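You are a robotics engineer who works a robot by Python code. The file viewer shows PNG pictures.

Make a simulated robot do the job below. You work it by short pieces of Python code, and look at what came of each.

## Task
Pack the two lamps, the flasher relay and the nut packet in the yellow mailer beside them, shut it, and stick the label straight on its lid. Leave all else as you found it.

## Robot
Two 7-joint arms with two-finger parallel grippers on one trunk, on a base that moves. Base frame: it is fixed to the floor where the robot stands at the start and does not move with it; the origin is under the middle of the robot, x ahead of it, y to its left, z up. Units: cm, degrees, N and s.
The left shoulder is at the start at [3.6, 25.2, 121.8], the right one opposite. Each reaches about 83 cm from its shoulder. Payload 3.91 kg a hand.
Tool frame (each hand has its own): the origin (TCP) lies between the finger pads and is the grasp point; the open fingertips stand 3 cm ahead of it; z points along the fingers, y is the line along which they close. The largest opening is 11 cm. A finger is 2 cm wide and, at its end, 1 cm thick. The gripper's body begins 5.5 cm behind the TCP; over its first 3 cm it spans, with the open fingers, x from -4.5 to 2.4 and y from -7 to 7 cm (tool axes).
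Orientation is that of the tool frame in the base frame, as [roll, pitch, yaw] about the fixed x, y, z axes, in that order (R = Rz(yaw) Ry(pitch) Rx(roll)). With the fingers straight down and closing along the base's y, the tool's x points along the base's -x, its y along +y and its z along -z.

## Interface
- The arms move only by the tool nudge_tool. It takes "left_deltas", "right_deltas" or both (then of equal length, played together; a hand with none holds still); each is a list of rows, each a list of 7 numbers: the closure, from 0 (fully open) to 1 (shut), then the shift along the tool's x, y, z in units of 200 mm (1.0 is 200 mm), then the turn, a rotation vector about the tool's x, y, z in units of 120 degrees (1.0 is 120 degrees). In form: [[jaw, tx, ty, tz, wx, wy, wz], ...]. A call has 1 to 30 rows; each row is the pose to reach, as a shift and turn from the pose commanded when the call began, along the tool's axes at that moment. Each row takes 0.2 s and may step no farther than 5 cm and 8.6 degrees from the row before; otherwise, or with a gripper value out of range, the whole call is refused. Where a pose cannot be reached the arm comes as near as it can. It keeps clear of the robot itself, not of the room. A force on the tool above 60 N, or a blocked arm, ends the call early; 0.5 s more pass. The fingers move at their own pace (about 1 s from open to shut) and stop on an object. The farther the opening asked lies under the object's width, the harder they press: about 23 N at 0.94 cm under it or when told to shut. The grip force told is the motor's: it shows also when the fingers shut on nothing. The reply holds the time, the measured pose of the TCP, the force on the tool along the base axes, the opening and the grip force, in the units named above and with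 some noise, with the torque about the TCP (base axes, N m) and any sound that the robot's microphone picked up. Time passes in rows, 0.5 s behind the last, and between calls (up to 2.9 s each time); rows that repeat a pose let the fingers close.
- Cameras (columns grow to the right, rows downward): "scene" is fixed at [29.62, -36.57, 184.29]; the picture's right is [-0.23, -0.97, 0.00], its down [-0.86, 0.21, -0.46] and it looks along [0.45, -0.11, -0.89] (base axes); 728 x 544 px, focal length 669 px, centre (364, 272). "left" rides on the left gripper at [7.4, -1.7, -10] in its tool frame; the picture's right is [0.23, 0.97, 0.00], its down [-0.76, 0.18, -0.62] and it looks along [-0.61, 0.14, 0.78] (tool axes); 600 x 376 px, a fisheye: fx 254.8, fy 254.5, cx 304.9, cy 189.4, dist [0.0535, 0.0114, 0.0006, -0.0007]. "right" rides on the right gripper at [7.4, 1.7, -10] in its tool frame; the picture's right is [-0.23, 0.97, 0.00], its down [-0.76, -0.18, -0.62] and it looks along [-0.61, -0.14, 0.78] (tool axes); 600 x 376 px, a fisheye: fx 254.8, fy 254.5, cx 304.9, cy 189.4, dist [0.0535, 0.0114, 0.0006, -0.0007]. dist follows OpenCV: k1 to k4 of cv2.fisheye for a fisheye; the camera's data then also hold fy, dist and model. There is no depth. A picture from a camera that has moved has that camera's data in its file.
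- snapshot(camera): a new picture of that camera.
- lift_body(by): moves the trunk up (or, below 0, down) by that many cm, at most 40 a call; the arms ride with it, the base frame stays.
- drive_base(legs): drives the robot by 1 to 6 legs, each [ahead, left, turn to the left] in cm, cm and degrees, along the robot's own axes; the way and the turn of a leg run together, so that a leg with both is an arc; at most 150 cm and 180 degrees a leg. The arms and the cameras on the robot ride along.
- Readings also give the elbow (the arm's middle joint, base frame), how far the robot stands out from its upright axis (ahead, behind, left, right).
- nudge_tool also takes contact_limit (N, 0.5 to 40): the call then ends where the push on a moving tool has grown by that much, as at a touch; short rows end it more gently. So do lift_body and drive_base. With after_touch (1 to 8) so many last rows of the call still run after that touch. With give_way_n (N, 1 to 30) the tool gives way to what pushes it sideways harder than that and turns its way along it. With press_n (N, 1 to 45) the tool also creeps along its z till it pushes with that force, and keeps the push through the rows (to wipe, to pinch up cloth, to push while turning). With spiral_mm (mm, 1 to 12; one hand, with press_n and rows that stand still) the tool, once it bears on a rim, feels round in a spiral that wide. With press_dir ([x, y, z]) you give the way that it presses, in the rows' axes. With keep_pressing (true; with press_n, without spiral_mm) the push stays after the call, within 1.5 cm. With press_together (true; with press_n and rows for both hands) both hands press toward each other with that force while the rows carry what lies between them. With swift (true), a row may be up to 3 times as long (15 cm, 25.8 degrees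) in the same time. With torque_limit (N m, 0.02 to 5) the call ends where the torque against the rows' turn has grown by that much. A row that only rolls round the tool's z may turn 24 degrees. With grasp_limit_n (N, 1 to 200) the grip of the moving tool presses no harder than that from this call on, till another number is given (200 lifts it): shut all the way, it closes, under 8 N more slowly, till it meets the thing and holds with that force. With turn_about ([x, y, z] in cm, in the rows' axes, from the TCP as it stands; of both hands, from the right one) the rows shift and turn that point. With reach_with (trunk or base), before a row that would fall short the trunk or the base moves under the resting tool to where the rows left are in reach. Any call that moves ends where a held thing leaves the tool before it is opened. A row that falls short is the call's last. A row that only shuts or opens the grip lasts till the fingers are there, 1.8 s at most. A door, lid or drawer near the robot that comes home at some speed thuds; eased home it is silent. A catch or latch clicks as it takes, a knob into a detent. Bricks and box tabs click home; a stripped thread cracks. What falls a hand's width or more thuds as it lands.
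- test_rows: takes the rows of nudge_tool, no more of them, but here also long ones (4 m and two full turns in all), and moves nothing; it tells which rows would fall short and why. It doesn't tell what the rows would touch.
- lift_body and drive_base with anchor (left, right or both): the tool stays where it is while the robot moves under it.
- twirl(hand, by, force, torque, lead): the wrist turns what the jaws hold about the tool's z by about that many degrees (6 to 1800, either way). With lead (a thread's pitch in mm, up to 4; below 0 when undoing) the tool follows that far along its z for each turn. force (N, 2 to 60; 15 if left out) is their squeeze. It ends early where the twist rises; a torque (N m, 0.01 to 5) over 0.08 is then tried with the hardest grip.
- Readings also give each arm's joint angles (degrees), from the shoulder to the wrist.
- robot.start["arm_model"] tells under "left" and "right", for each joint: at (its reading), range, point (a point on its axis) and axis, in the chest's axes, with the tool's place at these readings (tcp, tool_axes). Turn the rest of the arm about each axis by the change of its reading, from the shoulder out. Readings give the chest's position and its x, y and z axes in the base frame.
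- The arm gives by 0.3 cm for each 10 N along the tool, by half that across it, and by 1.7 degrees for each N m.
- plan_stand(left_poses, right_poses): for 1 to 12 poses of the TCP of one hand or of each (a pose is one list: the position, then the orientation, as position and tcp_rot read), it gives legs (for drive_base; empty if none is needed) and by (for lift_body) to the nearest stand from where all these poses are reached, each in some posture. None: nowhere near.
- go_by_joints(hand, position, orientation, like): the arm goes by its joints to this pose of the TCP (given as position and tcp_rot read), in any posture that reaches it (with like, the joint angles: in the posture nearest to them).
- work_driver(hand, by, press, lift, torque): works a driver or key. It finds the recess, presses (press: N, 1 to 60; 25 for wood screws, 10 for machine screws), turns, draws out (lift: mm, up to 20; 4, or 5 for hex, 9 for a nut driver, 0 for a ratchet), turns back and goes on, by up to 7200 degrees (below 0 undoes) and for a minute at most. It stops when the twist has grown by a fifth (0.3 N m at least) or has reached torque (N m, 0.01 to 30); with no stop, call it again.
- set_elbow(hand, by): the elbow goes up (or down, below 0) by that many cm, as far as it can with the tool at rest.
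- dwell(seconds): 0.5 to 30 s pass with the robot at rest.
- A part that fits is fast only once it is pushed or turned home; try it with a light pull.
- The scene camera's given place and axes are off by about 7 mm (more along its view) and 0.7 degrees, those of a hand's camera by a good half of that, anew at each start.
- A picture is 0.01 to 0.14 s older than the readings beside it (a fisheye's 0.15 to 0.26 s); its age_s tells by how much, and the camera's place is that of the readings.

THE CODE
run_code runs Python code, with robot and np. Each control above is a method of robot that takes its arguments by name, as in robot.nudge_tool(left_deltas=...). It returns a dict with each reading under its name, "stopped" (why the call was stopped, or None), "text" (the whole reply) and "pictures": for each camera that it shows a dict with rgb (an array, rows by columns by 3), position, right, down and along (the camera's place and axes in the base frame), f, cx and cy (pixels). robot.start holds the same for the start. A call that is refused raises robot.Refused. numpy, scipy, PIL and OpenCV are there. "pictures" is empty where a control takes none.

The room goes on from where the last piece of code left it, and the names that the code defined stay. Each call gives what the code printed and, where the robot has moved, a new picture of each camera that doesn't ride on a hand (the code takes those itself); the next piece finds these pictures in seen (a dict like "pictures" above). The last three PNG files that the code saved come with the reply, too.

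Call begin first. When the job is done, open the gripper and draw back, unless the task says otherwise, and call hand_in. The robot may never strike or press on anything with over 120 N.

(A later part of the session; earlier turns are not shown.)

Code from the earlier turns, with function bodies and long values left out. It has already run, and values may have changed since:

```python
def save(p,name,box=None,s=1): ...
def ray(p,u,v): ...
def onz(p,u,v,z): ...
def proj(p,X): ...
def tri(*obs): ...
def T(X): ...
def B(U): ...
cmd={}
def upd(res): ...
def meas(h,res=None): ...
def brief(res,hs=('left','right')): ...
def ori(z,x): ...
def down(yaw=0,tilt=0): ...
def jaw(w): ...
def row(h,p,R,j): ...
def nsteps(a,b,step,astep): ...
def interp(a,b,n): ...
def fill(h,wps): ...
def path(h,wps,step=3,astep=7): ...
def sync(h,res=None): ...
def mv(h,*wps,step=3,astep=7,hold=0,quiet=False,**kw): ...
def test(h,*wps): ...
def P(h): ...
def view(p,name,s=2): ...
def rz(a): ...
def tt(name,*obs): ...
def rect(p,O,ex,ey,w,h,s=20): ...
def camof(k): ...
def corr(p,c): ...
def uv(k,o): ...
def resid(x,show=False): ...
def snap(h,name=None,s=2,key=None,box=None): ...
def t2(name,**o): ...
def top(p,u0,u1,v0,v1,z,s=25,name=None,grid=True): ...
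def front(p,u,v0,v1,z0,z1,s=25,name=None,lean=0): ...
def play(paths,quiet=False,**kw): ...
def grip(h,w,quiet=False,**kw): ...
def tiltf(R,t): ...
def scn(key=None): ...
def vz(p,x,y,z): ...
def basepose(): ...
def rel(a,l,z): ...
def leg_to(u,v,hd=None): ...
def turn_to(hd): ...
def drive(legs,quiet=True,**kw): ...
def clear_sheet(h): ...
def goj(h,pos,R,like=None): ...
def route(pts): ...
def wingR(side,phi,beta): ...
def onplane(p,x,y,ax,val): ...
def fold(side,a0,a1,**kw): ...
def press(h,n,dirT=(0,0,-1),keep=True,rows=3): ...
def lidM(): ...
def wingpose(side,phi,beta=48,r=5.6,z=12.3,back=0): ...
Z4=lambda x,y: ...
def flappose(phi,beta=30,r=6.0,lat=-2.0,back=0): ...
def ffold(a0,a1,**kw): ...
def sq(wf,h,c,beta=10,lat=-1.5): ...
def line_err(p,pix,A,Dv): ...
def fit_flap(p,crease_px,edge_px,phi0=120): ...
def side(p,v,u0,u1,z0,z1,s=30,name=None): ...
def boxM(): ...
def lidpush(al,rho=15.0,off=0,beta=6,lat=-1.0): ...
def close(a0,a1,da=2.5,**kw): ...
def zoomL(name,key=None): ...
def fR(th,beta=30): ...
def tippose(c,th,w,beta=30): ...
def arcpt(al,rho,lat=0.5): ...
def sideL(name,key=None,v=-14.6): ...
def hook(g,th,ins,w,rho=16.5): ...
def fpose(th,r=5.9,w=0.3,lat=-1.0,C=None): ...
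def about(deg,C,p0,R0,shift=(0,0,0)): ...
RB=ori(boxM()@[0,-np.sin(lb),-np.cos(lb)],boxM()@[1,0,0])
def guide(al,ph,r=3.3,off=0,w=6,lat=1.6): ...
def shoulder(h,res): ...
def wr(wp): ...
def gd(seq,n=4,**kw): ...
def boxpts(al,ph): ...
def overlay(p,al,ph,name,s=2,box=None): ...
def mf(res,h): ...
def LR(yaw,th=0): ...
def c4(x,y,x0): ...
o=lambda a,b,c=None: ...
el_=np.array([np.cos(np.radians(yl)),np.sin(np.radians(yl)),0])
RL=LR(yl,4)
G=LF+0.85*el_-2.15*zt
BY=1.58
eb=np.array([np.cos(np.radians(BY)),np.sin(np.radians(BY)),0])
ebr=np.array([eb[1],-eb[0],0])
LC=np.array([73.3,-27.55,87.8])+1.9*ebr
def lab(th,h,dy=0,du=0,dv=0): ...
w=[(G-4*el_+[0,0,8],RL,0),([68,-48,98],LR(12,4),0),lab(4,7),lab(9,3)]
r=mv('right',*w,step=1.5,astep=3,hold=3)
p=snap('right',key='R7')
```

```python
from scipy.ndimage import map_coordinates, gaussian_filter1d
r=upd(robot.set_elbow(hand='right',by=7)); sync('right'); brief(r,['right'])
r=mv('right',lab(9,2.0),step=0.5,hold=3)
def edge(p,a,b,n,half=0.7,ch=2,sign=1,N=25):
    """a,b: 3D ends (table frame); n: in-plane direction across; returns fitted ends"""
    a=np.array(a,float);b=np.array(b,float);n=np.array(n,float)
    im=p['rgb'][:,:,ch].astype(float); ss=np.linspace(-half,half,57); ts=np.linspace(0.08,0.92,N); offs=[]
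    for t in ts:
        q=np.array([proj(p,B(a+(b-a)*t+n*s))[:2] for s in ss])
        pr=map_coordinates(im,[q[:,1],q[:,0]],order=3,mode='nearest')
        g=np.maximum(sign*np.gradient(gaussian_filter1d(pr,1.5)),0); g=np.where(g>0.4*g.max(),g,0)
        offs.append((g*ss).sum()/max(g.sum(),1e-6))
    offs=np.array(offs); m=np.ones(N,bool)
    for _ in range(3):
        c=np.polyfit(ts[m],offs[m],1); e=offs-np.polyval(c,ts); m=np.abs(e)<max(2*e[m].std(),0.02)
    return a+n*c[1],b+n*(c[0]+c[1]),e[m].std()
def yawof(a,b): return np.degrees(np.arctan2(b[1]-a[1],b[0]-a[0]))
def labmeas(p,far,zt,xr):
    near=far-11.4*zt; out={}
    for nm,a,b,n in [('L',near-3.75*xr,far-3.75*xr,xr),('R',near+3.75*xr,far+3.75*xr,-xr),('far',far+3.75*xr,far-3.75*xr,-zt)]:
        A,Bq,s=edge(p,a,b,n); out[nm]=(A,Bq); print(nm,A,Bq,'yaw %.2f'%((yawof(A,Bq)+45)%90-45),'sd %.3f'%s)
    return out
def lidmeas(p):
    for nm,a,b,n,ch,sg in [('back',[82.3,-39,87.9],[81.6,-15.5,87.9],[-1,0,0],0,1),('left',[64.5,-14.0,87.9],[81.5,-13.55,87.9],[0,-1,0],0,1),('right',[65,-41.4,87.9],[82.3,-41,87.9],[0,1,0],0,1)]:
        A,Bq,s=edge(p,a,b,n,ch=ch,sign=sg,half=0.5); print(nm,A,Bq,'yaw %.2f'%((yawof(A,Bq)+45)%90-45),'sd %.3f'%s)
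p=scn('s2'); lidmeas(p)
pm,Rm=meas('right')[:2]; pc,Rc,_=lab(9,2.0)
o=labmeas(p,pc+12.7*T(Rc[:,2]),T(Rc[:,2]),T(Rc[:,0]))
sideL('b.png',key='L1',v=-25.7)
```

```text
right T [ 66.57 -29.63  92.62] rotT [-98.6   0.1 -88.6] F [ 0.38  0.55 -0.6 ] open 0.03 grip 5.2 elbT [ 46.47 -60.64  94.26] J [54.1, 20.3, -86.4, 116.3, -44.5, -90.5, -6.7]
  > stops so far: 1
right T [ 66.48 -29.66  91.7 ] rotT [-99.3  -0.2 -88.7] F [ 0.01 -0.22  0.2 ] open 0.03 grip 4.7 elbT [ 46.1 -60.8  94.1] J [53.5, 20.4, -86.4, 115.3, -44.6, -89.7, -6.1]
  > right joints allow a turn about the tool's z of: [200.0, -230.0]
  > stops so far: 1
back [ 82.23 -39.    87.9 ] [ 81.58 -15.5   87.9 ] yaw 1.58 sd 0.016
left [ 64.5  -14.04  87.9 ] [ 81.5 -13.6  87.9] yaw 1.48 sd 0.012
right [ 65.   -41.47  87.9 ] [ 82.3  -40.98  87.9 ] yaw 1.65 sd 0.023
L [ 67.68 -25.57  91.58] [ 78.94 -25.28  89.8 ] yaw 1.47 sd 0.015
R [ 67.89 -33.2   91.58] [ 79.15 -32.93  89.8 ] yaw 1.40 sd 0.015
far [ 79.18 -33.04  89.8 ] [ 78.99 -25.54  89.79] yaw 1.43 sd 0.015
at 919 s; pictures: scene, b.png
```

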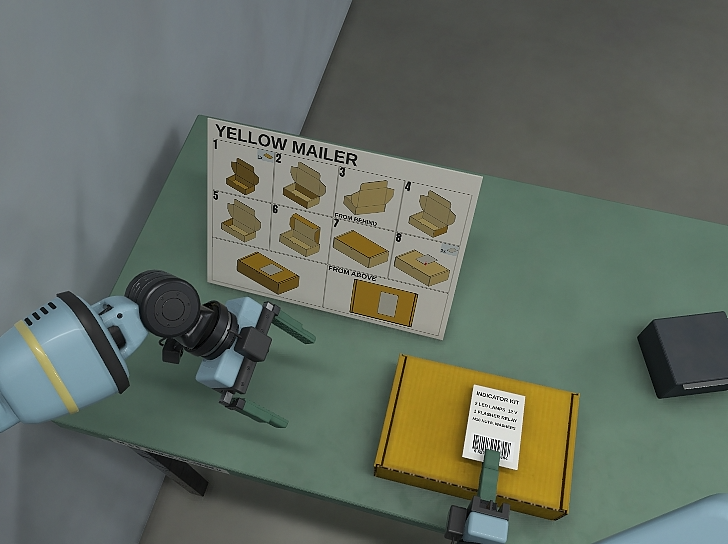

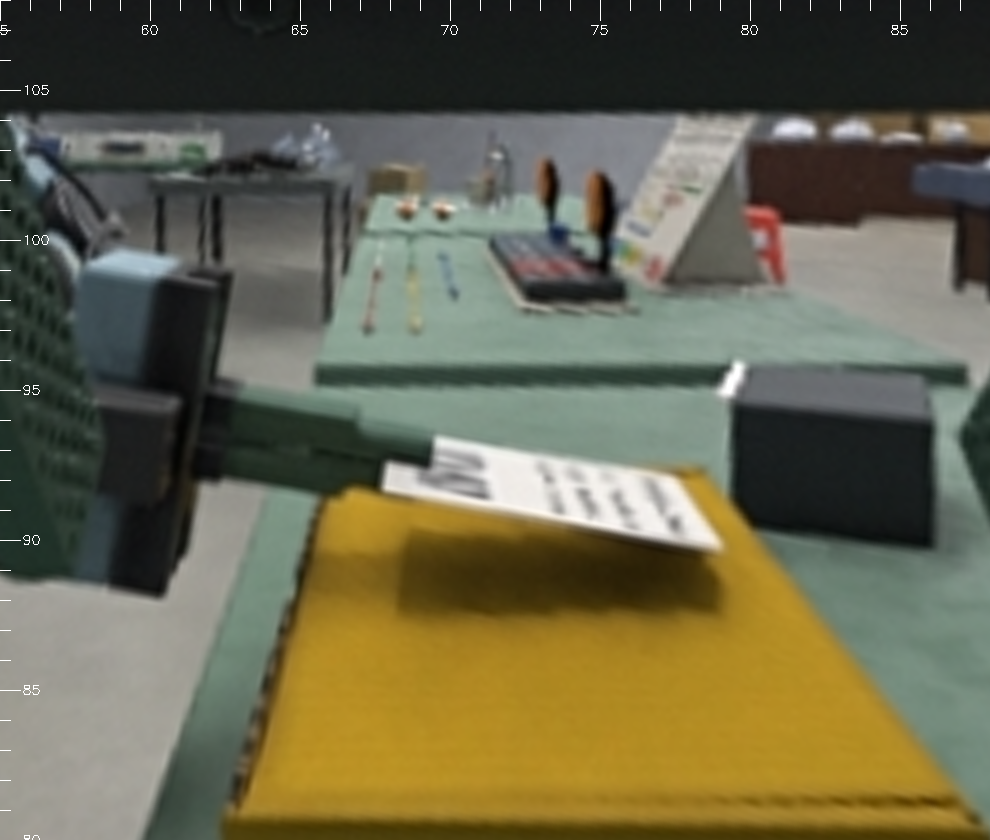

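```python
r=mv('right',lab(9,0.5,dy=0.1,dv=-0.15),step=0.3,hold=3,contact_limit=3)
p=scn('s2'); pc,Rc,_=lab(9,0.5,dy=0.1,dv=-0.15); o=labmeas(p,pc+12.7*T(Rc[:,2]),T(Rc[:,2]),T(Rc[:,0]))
p=snap('right',key='R7'); save(p,'a.png',s=4,box=(230,30,480,230))
r=mv('right',lab(9,0.0,dy=0.1,dv=-0.15),step=0.15,hold=3,contact_limit=2); print(mf(r,'right'),r['right_wrist_torque'])
p=snap('right',key='R8'); save(p,'c.png',s=4,box=(230,30,480,230))
p=snap('left',key='L2'); side(p,-25.4,60,85,83,96,s=45,name='b.png')
```

```text
right T [ 66.65 -29.71  90.4 ] rotT [-99.2   0.  -88.1] F [ 0.42  0.91 -0.5 ] open 0.03 grip 4.7 elbT [ 45.69 -61.11  94.18] J [53.6, 20.8, -87.8, 113.4, -45.2, -88.5, -3.6]
  > right joints allow a turn about the tool's z of: [200.0, -230.0]
  > stops so far: 1
L [ 67.67 -25.63  90.08] [ 78.93 -25.36  88.3 ] yaw 1.33 sd 0.048
R [ 67.9  -33.3   90.08] [ 79.15 -32.92  88.3 ] yaw 1.96 sd 0.019
far [ 79.31 -33.19  88.28] [ 79.06 -25.69  88.28] yaw 1.90 sd 0.017
right T [ 66.47 -29.85  89.78] rotT [-98.7   0.  -88.1] F [-0.34 -0.41 -0.6 ] open 0.03 grip 4.9 elbT [ 45.5  -61.42  93.56] J [53.0, 21.1, -88.3, 112.6, -46.4, -88.0, -2.4]
  > right joints allow a turn about the tool's z of: [200.0, -230.0]
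  > stops so far: 1
[ 0.02  0.34 -0.2 ] [-0.05, -0.03, 0.02]
at 922 s; pictures: scene, a.png, c.png, b.png
```

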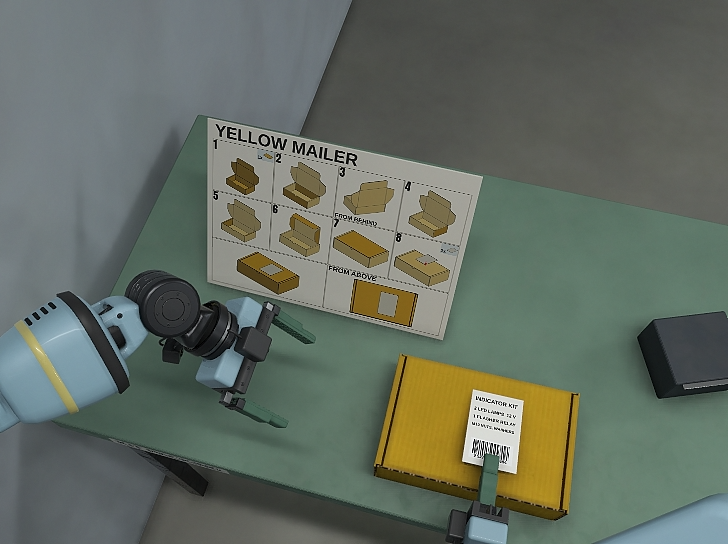

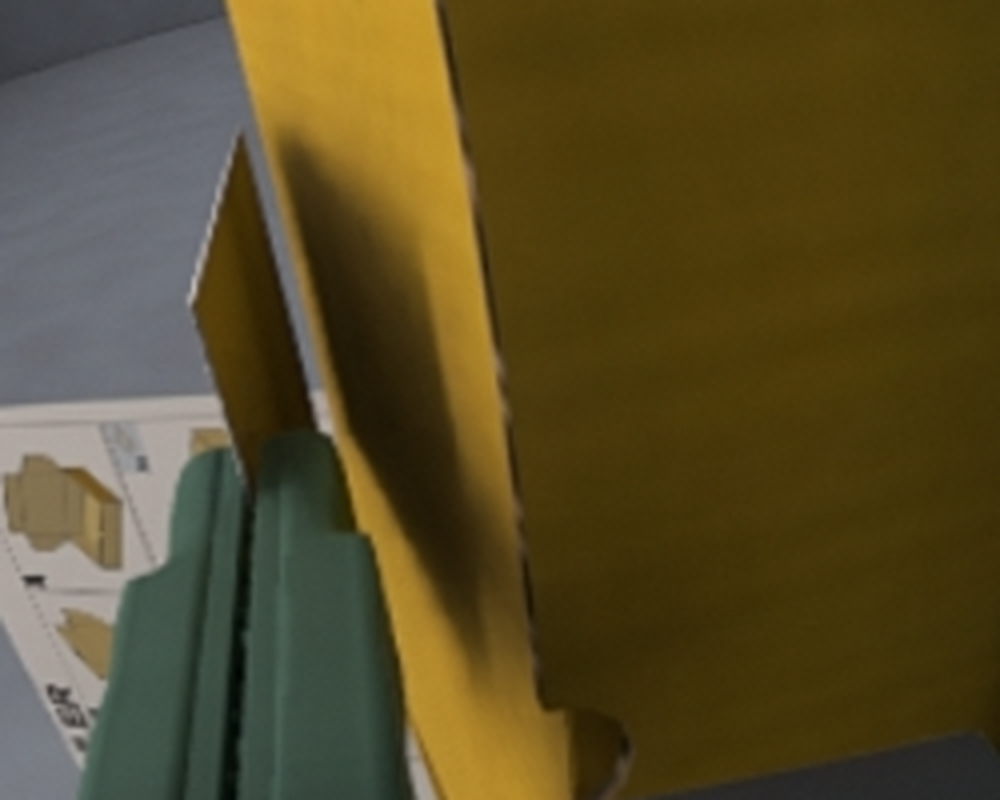

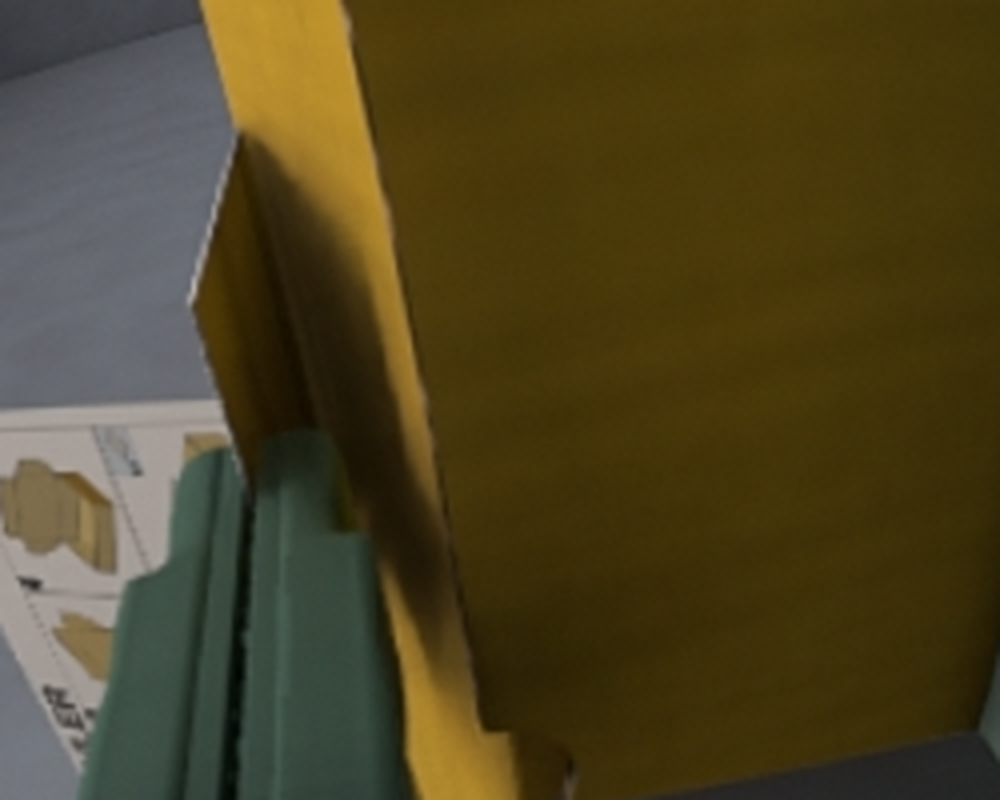

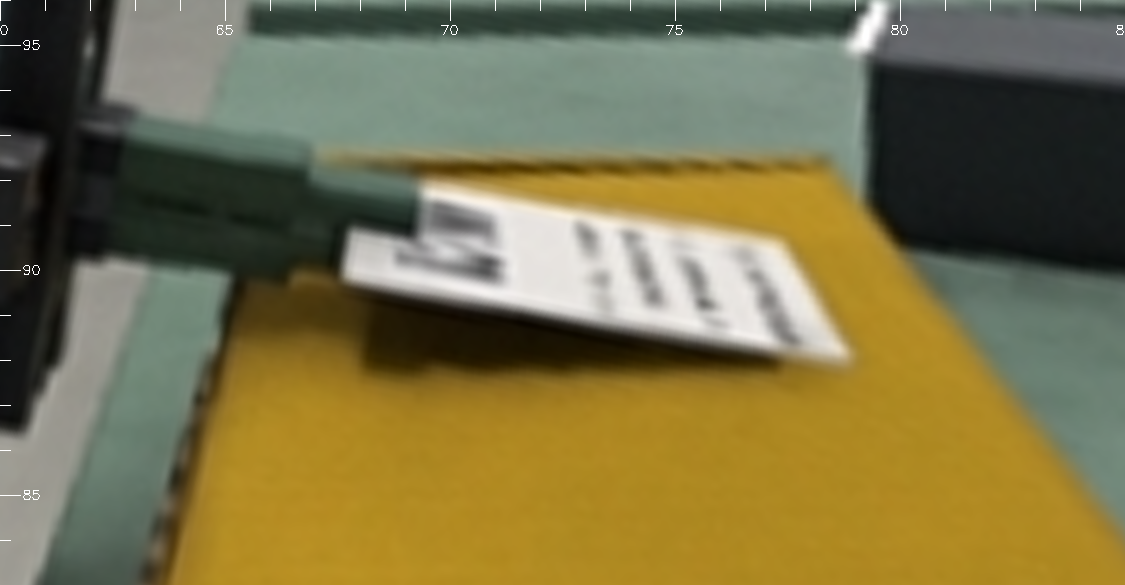

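```python
r=mv('right',lab(9,-0.2,dy=0.0,dv=-0.15),step=0.15,hold=3,contact_limit=2); print(mf(r,'right'),r['right_wrist_torque'])
p=scn('s2'); pc,Rc,_=lab(9,0.0,dy=0.0,dv=-0.15); o=labmeas(p,pc+12.7*T(Rc[:,2]),T(Rc[:,2]),T(Rc[:,0]))
p=snap('right',key='R8'); save(p,'c.png',s=4,box=(230,30,480,230))
# left: nearly upright, leaning 12 deg to the left
b=np.radians(12); RP=ori(np.array([np.sin(b)*ebr[0],np.sin(b)*ebr[1],-np.cos(b)]),eb)
print(T(RP[:,2]),T(RB[:,2]),T(RP[:,1]))
def lp(u,v,h): return np.array([u,v,87.85+h])-3*T(RP[:,2])+[0,0,0.2],RP,0
test('left',([72,-2,106],down(-90,42),0),([80,-12,106],RB,0),lp(79,-27,8),lp(79,-29.3,0))
```

```text
right T [ 66.54 -29.95  89.65] rotT [-99.   -0.  -88.7] F [ 0.59 -0.25  0.9 ] open 0.03 grip 4.7 elbT [ 45.84 -61.26  93.77] J [52.8, 20.7, -88.1, 112.2, -46.3, -88.3, -2.5]
  > right joints allow a turn about the tool's z of: [200.0, -230.0]
  > stops so far: 1
[ 0.09 -0.12  0.58] [-0.05, -0.09, 0.03]
L [ 67.69 -25.77  89.58] [ 78.94 -25.54  87.8 ] yaw 1.19 sd 0.017
R [ 67.9  -33.4   89.58] [ 79.15 -33.15  87.8 ] yaw 1.23 sd 0.017
far [ 79.14 -33.19  87.8 ] [ 78.97 -25.69  87.8 ] yaw 1.32 sd 0.015
[ 0.01 -0.21 -0.98] [ 0.01 -0.34 -0.94] [ 0.03 -0.98  0.21]
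every row is in reach
at 924 s; pictures: scene, c.png
```

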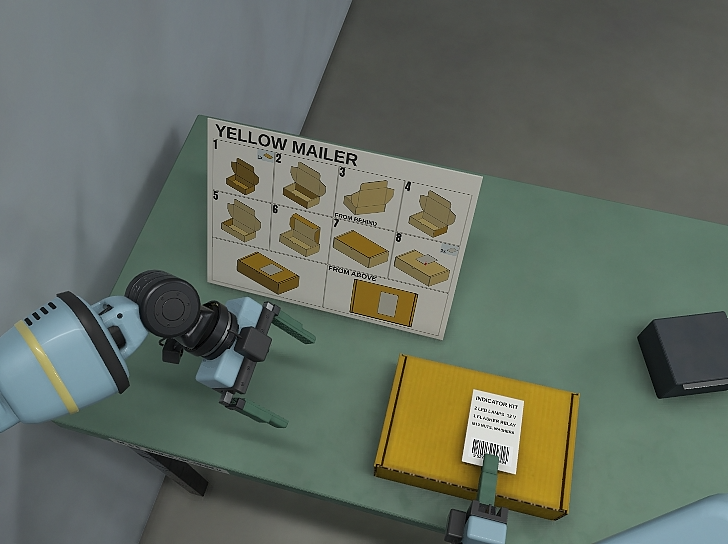

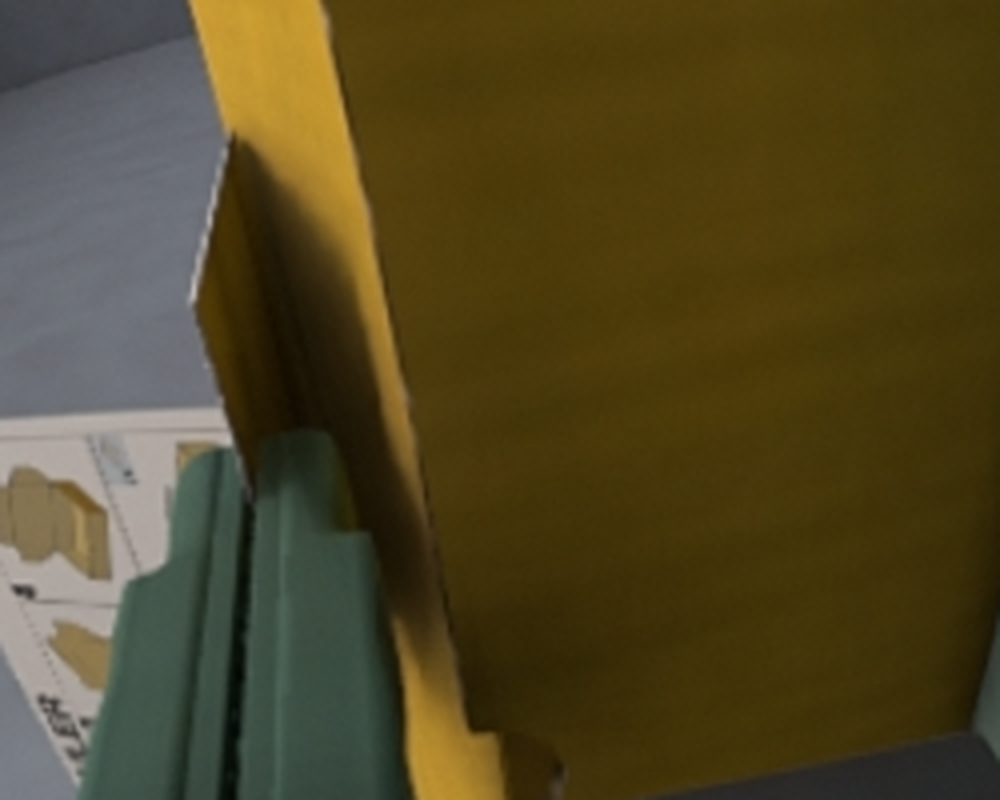

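```python
r=mv('left',([72,-2,106],down(-90,42),0),([80,-12,106],RB,0),lp(78.9,-27,8),lp(78.9,-29.3,1.2),step=2.5,hold=2)
r=mv('left',lp(78.9,-29.3,-0.2),step=0.15,hold=2,contact_limit=1.5)
d=upd(robot.dwell(seconds=0.8)); print(mf(d,'left'),mf(d,'right'),T(meas('left')[0]))
p=snap('left',key='L3'); save(p,'b.png',s=2)
p=snap('right',key='R9'); save(p,'c.png',s=4,box=(230,30,480,230))
p=scn('s3'); save(p,'a.png',box=(350,330,620,544),s=4)
```

```text
left T [ 78.94 -28.75  92.11] rotT [168.4   0.    1.2] F [1.15 0.4  0.9 ] open 0.01 grip 18.0 elbT [ 60.89  -1.07 118.46] J [106.9, 6.3, -105.4, 65.8, 101.1, -64.9, -121.8]
  > left joints allow a turn about the tool's z of: [50.0, -310.0]
  > stops so far: 1
left OFF by 0.23 0.1
left T [ 78.82 -28.65  91.01] rotT [167.9   0.    1.6] F [-0.15 -0.77  1.1 ] open 0.01 grip 18.1 elbT [ 60.85  -1.   117.97] J [105.7, 6.5, -105.4, 65.6, 100.3, -63.8, -121.7]
STOPPED: stopped in row 8 (left hand): the force on the tool changed by as much as was asked; the commanded pose now lies on the row's line, as far along as the tool got
  > left joints allow a turn about the tool's z of: [50.0, -310.0]
  > stops so far: 1
  > stopped in row 8 (left hand): the force on the tool changed by as much as was asked; the commanded pose now lies on the row's line, as far along as the tool got
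[ 0.22 -0.01  0.66] [ 0.31 -0.31  0.33] [ 78.82 -28.65  91.01]
at 932 s; pictures: scene, b.png, c.png, a.png
```

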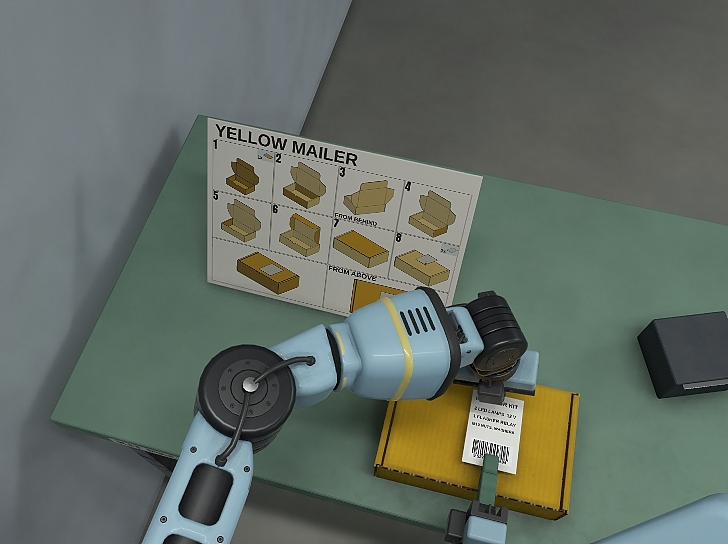

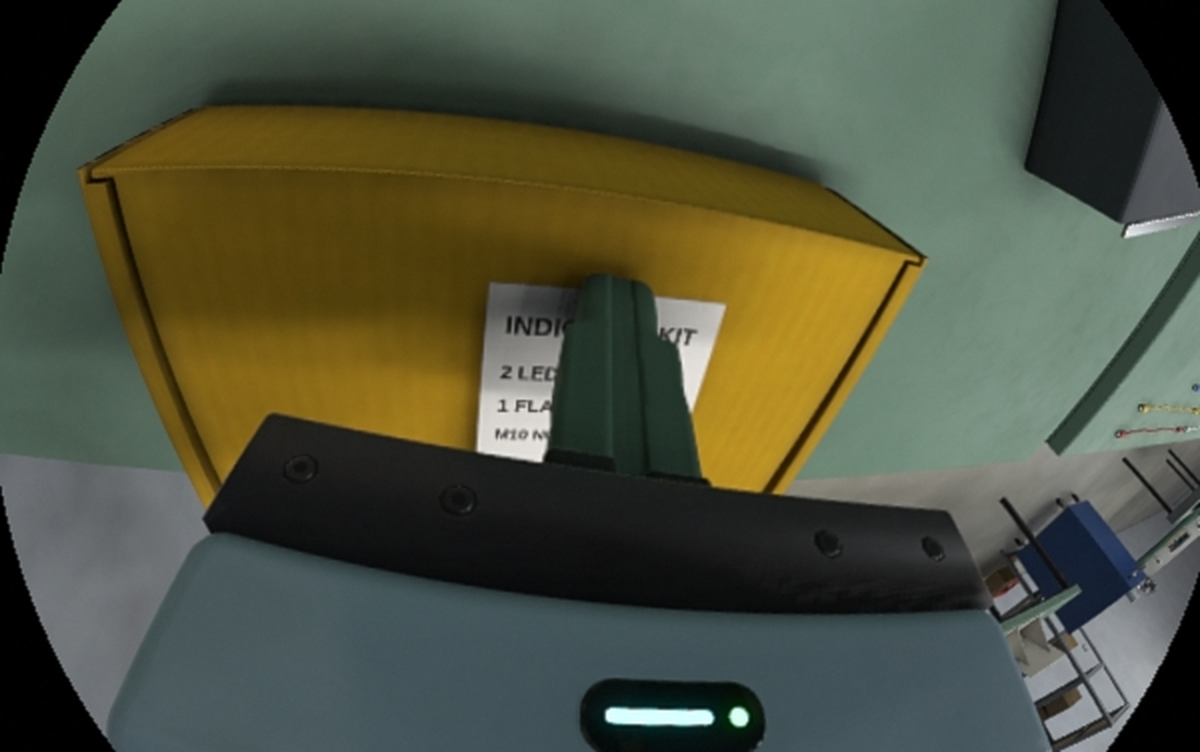

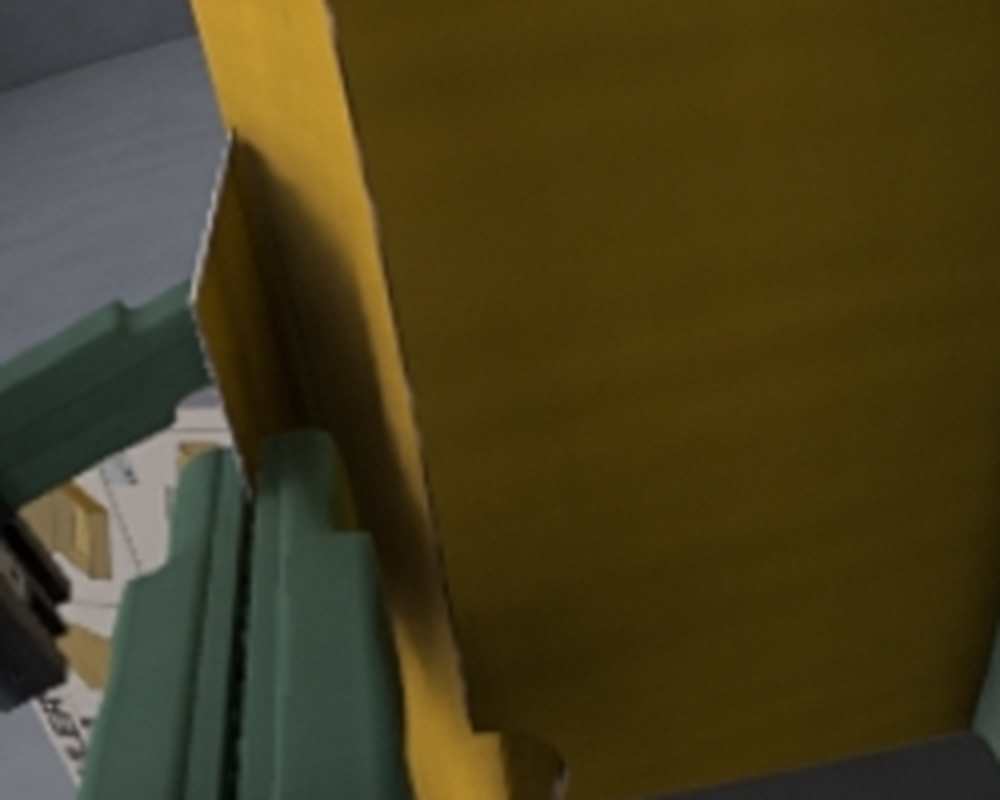

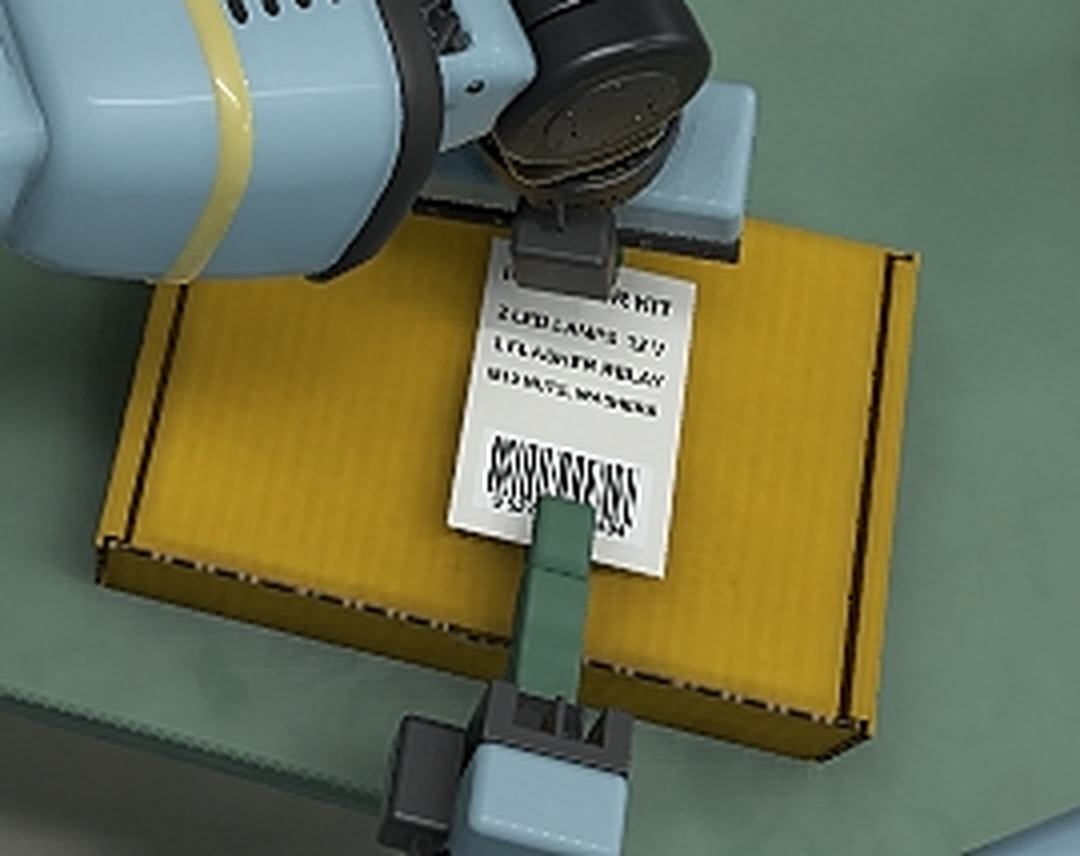

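```python
r=press('left',3)
pr,Rr,_=lab(9,-0.2,dy=0.0,dv=-0.15)
r=mv('right',(pr+[0,0,0.25],Rr,0.7),hold=3); print(mf(r,'right'),mf(r,'left'))
p=snap('right',key='R9'); save(p,'b.png',s=4,box=(230,30,480,230))
r=mv('right',(pr+[0,0,0.25]-1.0*eb,Rr,0.7),(pr+[0,0,0.1]-2.6*eb,Rr,0.7),step=0.2,hold=3); print(mf(r,'right'),mf(r,'left'))
p=snap('right',key='R9'); save(p,'c.png',s=4,box=(230,30,480,230))
p=scn('s3'); save(p,'a.png',box=(350,330,620,544),s=4)
```

```text
left T [ 78.88 -28.74  91.15] rotT [167.8   0.    1.6] F [-0.59  0.25  3.1 ] open 0.01 grip 17.5 elbT [ 61.17  -0.94 117.89] J [105.5, 6.5, -105.4, 65.5, 100.2, -63.8, -121.8]
  > left joints allow a turn about the tool's z of: [50.0, -310.0]
  > stops so far: 1
right T [ 66.5  -29.54  89.81] rotT [-99.   -0.  -88.7] F [ 0.28 -0.3  -0.2 ] open 0.67 grip 0.8 elbT [ 45.78 -60.97  93.55] J [52.9, 20.3, -87.9, 112.3, -46.1, -88.6, -3.0]
  > right joints allow a turn about the tool's z of: [200.0, -230.0]
  > stops so far: 1
[-0.12  0.04 -0.07] [-0.31 -0.17  2.59]
right T [ 63.93 -30.08  89.65] rotT [-99.    0.  -88.1] F [-0.18 -0.1   0.5 ] open 0.67 grip 0.0 elbT [ 44.72 -61.51  92.91] J [50.5, 21.5, -89.5, 115.5, -49.1, -90.4, -3.7]
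  > right joints allow a turn about the tool's z of: [200.0, -210.0]
  > stops so far: 1
[-0.06  0.07 -0.05] [0.25 0.25 2.66]
at 938 s; pictures: scene, b.png, c.png, a.png
```

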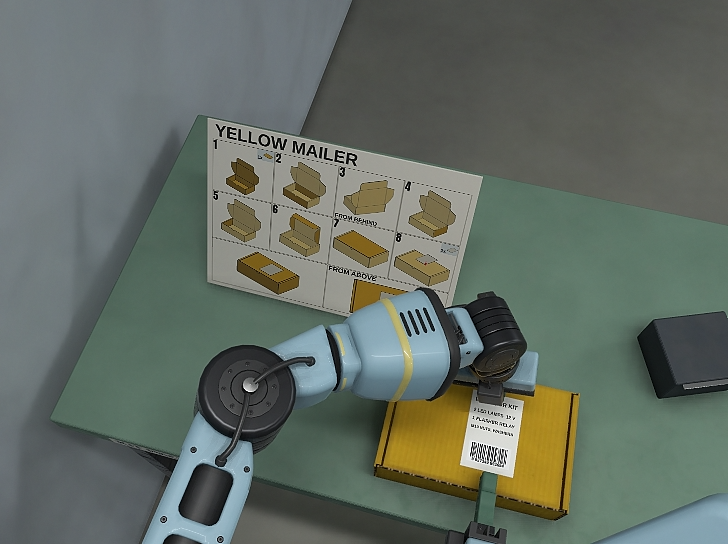

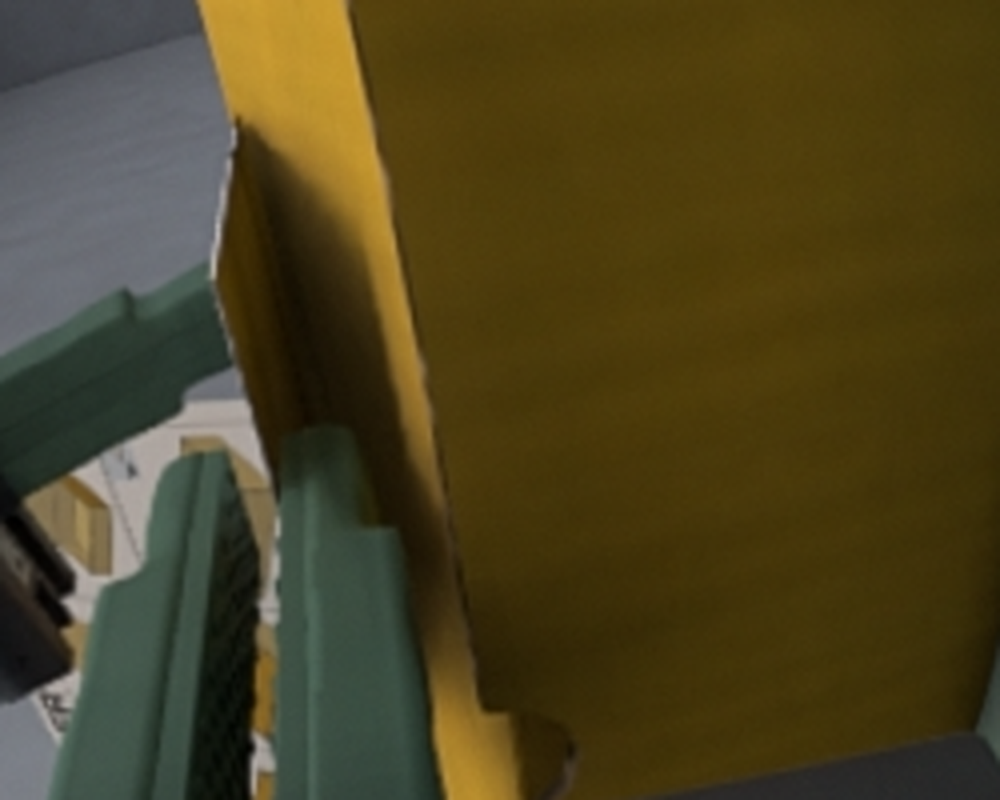

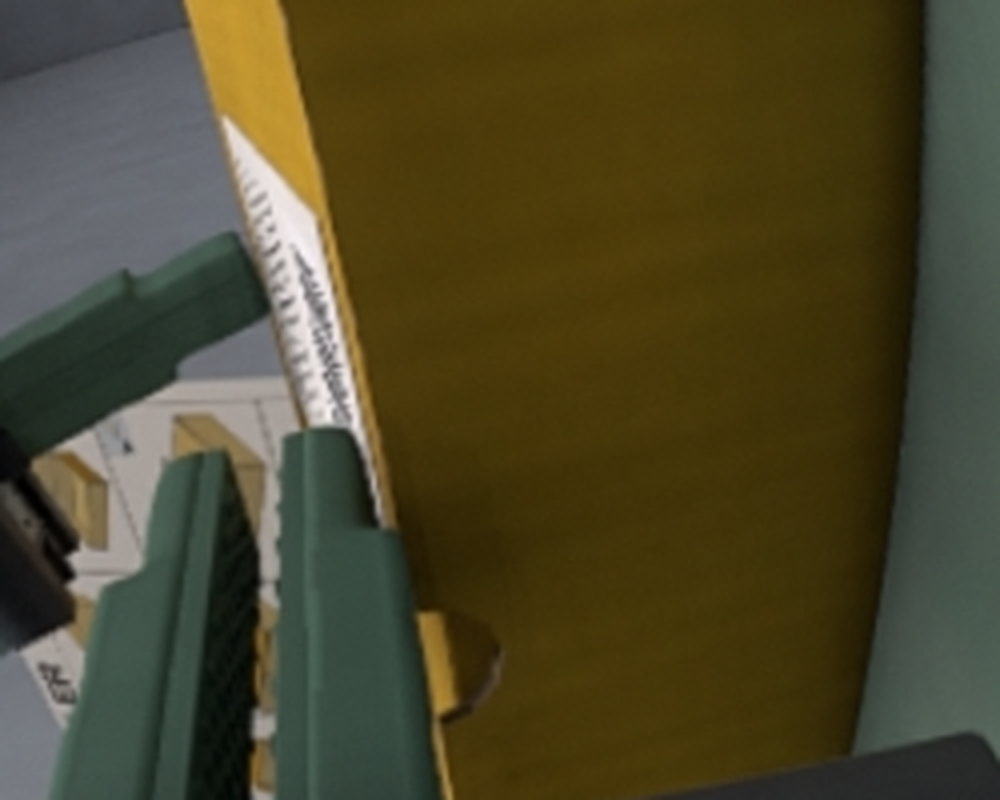

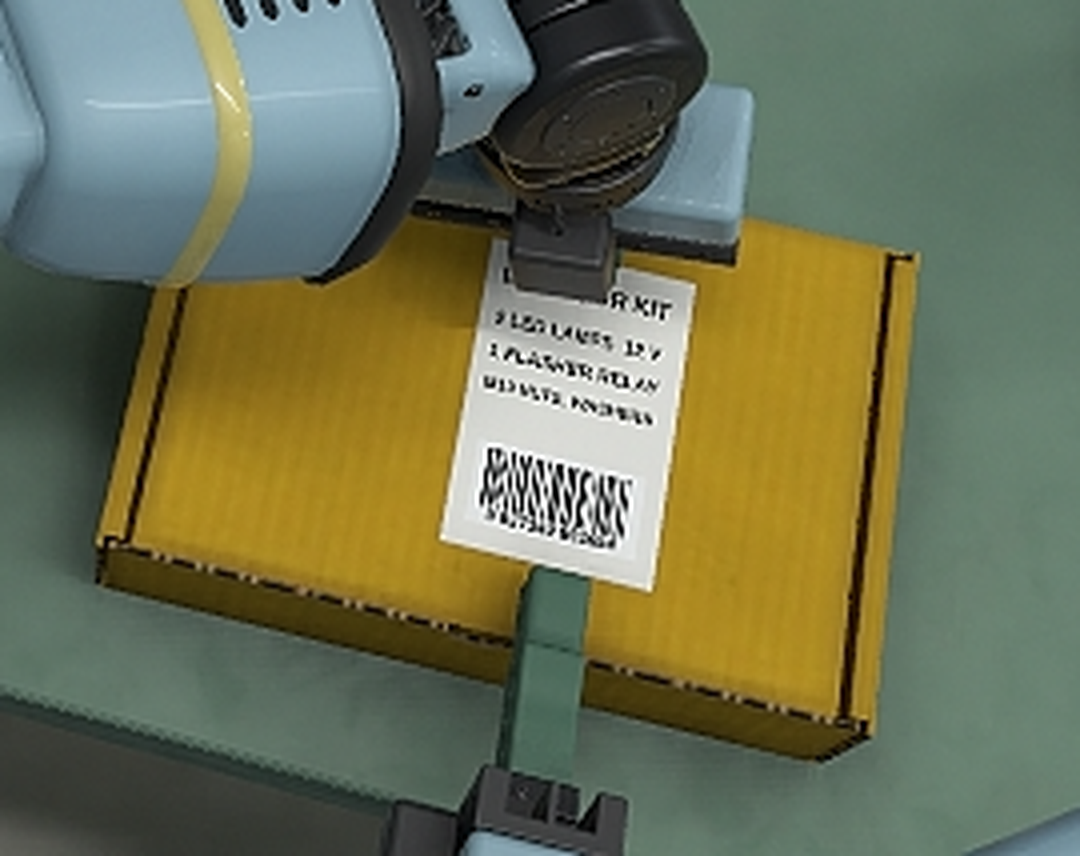

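```python
r=mv('right',(pr+[0,0,1.5]-3.5*eb,Rr,0.7),([62,-38,97],LR(8,15),5),step=1.5,hold=2)
p=scn('s3'); lidmeas(p)
def flatmeas(p,full=True):
    c=np.array([73.3,-29.4,87.75]); z=np.array([0,0,0.011])
    res={}
    E=[('L',c-5.7*eb-3.75*ebr,c+(5.7 if full else 3)*eb-3.75*ebr,ebr),('R',c-5.7*eb+3.75*ebr,c+5.7*eb+3.75*ebr,-ebr),('near',c-5.7*eb+3.75*ebr,c-5.7*eb-3.75*ebr,eb)]
    if full: E.append(('far',c+5.7*eb+3.75*ebr,c+5.7*eb-3.75*ebr,-eb))
    for nm,a,b,n in E:
        A,Bq,s=edge(p,a,b,n); print(nm,A,Bq,'yaw %.2f'%((yawof(A,Bq)+45)%90-45),'sd %.3f'%s)
flatmeas(p,False)
top(p,60,86,-45,-9,87.8,s=30,name='a.png')
```

```text
right T [ 61.87 -37.91  96.99] rotT [-104.6    0.   -81.9] F [-1.59 -0.64 -0.5 ] open 4.96 grip 0.0 elbT [ 44.29 -71.15  98.43] J [55.3, 39.9, -85.4, 140.9, -34.7, -89.0, -11.3]
  > right joints allow a turn about the tool's z of: [220.0, -220.0]
  > stops so far: 1
back [ 82.36 -39.    87.9 ] [ 81.58 -15.5   87.9 ] yaw 1.90 sd 0.149
left [ 64.5  -13.97  87.9 ] [ 81.5  -13.75  87.9 ] yaw 0.74 sd 0.089
right [ 65.   -41.46  87.9 ] [ 82.3  -40.98  87.9 ] yaw 1.60 sd 0.022
L [ 67.5  -25.78  87.75] [ 76.2  -25.59  87.75] yaw 1.27 sd 0.015
R [ 67.71 -33.38  87.75] [ 79.11 -33.14  87.75] yaw 1.22 sd 0.015
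near [ 67.66 -33.31  87.75] [ 67.46 -25.81  87.75] yaw 1.47 sd 0.013
at 940 s; pictures: scene, a.png
```

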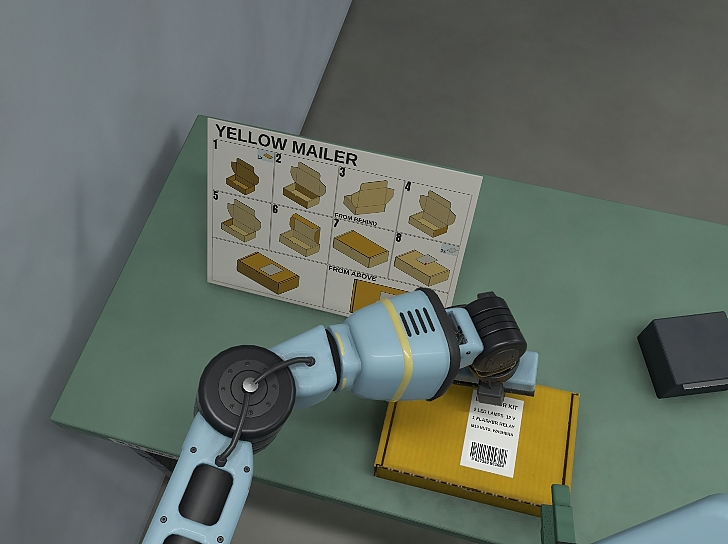

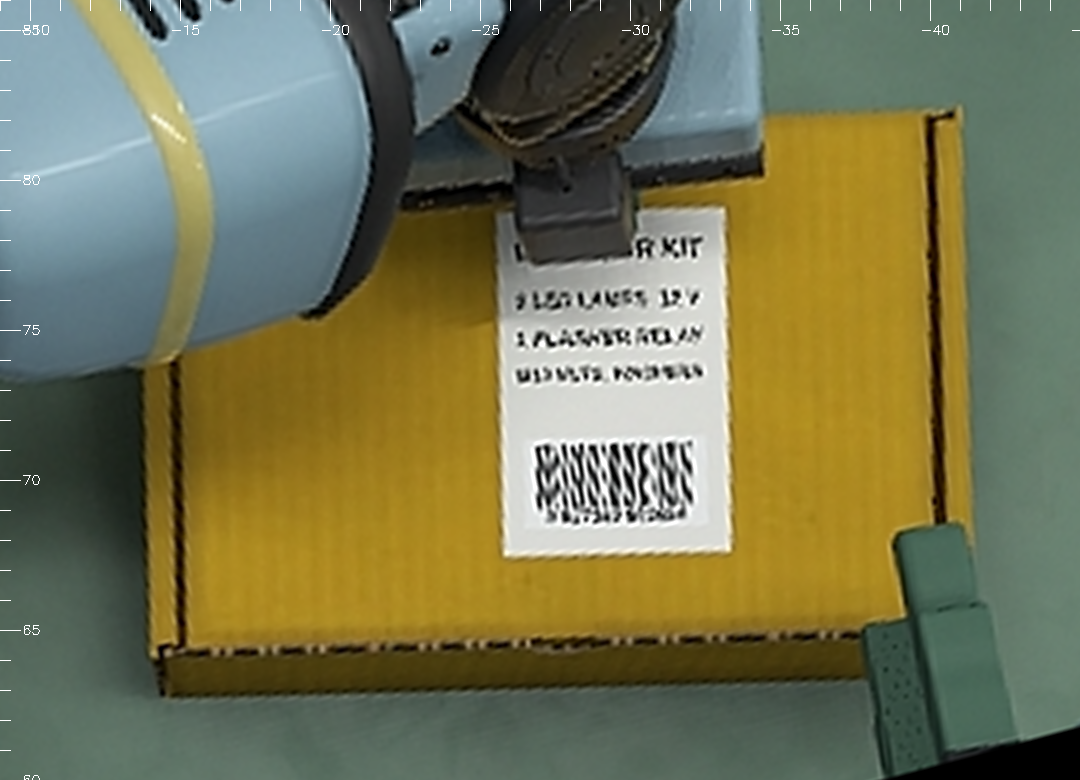

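```python
def dab(u,v,n=8,t=1.0):
    cur=P('left')
    r=mv('left',(cur+[0,0,1.2],RP,0),lp(u,v,1.2),lp(u,v,0.3),step=1.2,hold=1,quiet=True)
    r=mv('left',lp(u,v,-0.5),step=0.2,quiet=True,contact_limit=2.5)
    p,R,j=cmd['left']
    res=upd(robot.nudge_tool(left_deltas=[[j,0,0,0,0,0,0]]*int(5*t+3),press_n=n,press_dir=[float(x) for x in R.T@np.array([0,0,-1.])]))
    sync('left')
    print((round(u,1),round(v,1)),T(meas('left')[0]),mf(res,'left'),[l for l in res['text'].split('\n') if not l.startswith(('t:','left','right','trunk','robot','stands','chest','stops'))])
    return res
sync('left')
r=dab(73.3,-29.2,n=8,t=1.5)
p=snap('right',key='R9'); save(p,'c.png',s=2)
p=scn('s3'); save(p,'a.png',box=(350,330,620,544),s=4)
```

```text
left OFF by 0.31 0.1
left T [ 73.45 -28.67  90.73] rotT [167.9   0.    1.6] F [-0.58  1.28  0.9 ] open 0.01 grip 18.6 elbT [ 60.61   2.06 118.75] J [107.3, 11.4, -107.4, 82.2, 95.0, -60.7, -109.1]
STOPPED: stopped in row 3 (left hand): the force on the tool changed by as much as was asked; the commanded pose now lies on the row's line, as far along as the tool got
  > left joints allow a turn about the tool's z of: [60.0, -300.0]
  > stops so far: 1
  > stopped in row 3 (left hand): the force on the tool changed by as much as was asked; the commanded pose now lies on the row's line, as far along as the tool got
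(73.3, -29.2) [ 73.24 -28.57  90.69] [-0.83  0.82  7.3 ] []
at 946 s; pictures: scene, c.png, a.png
```

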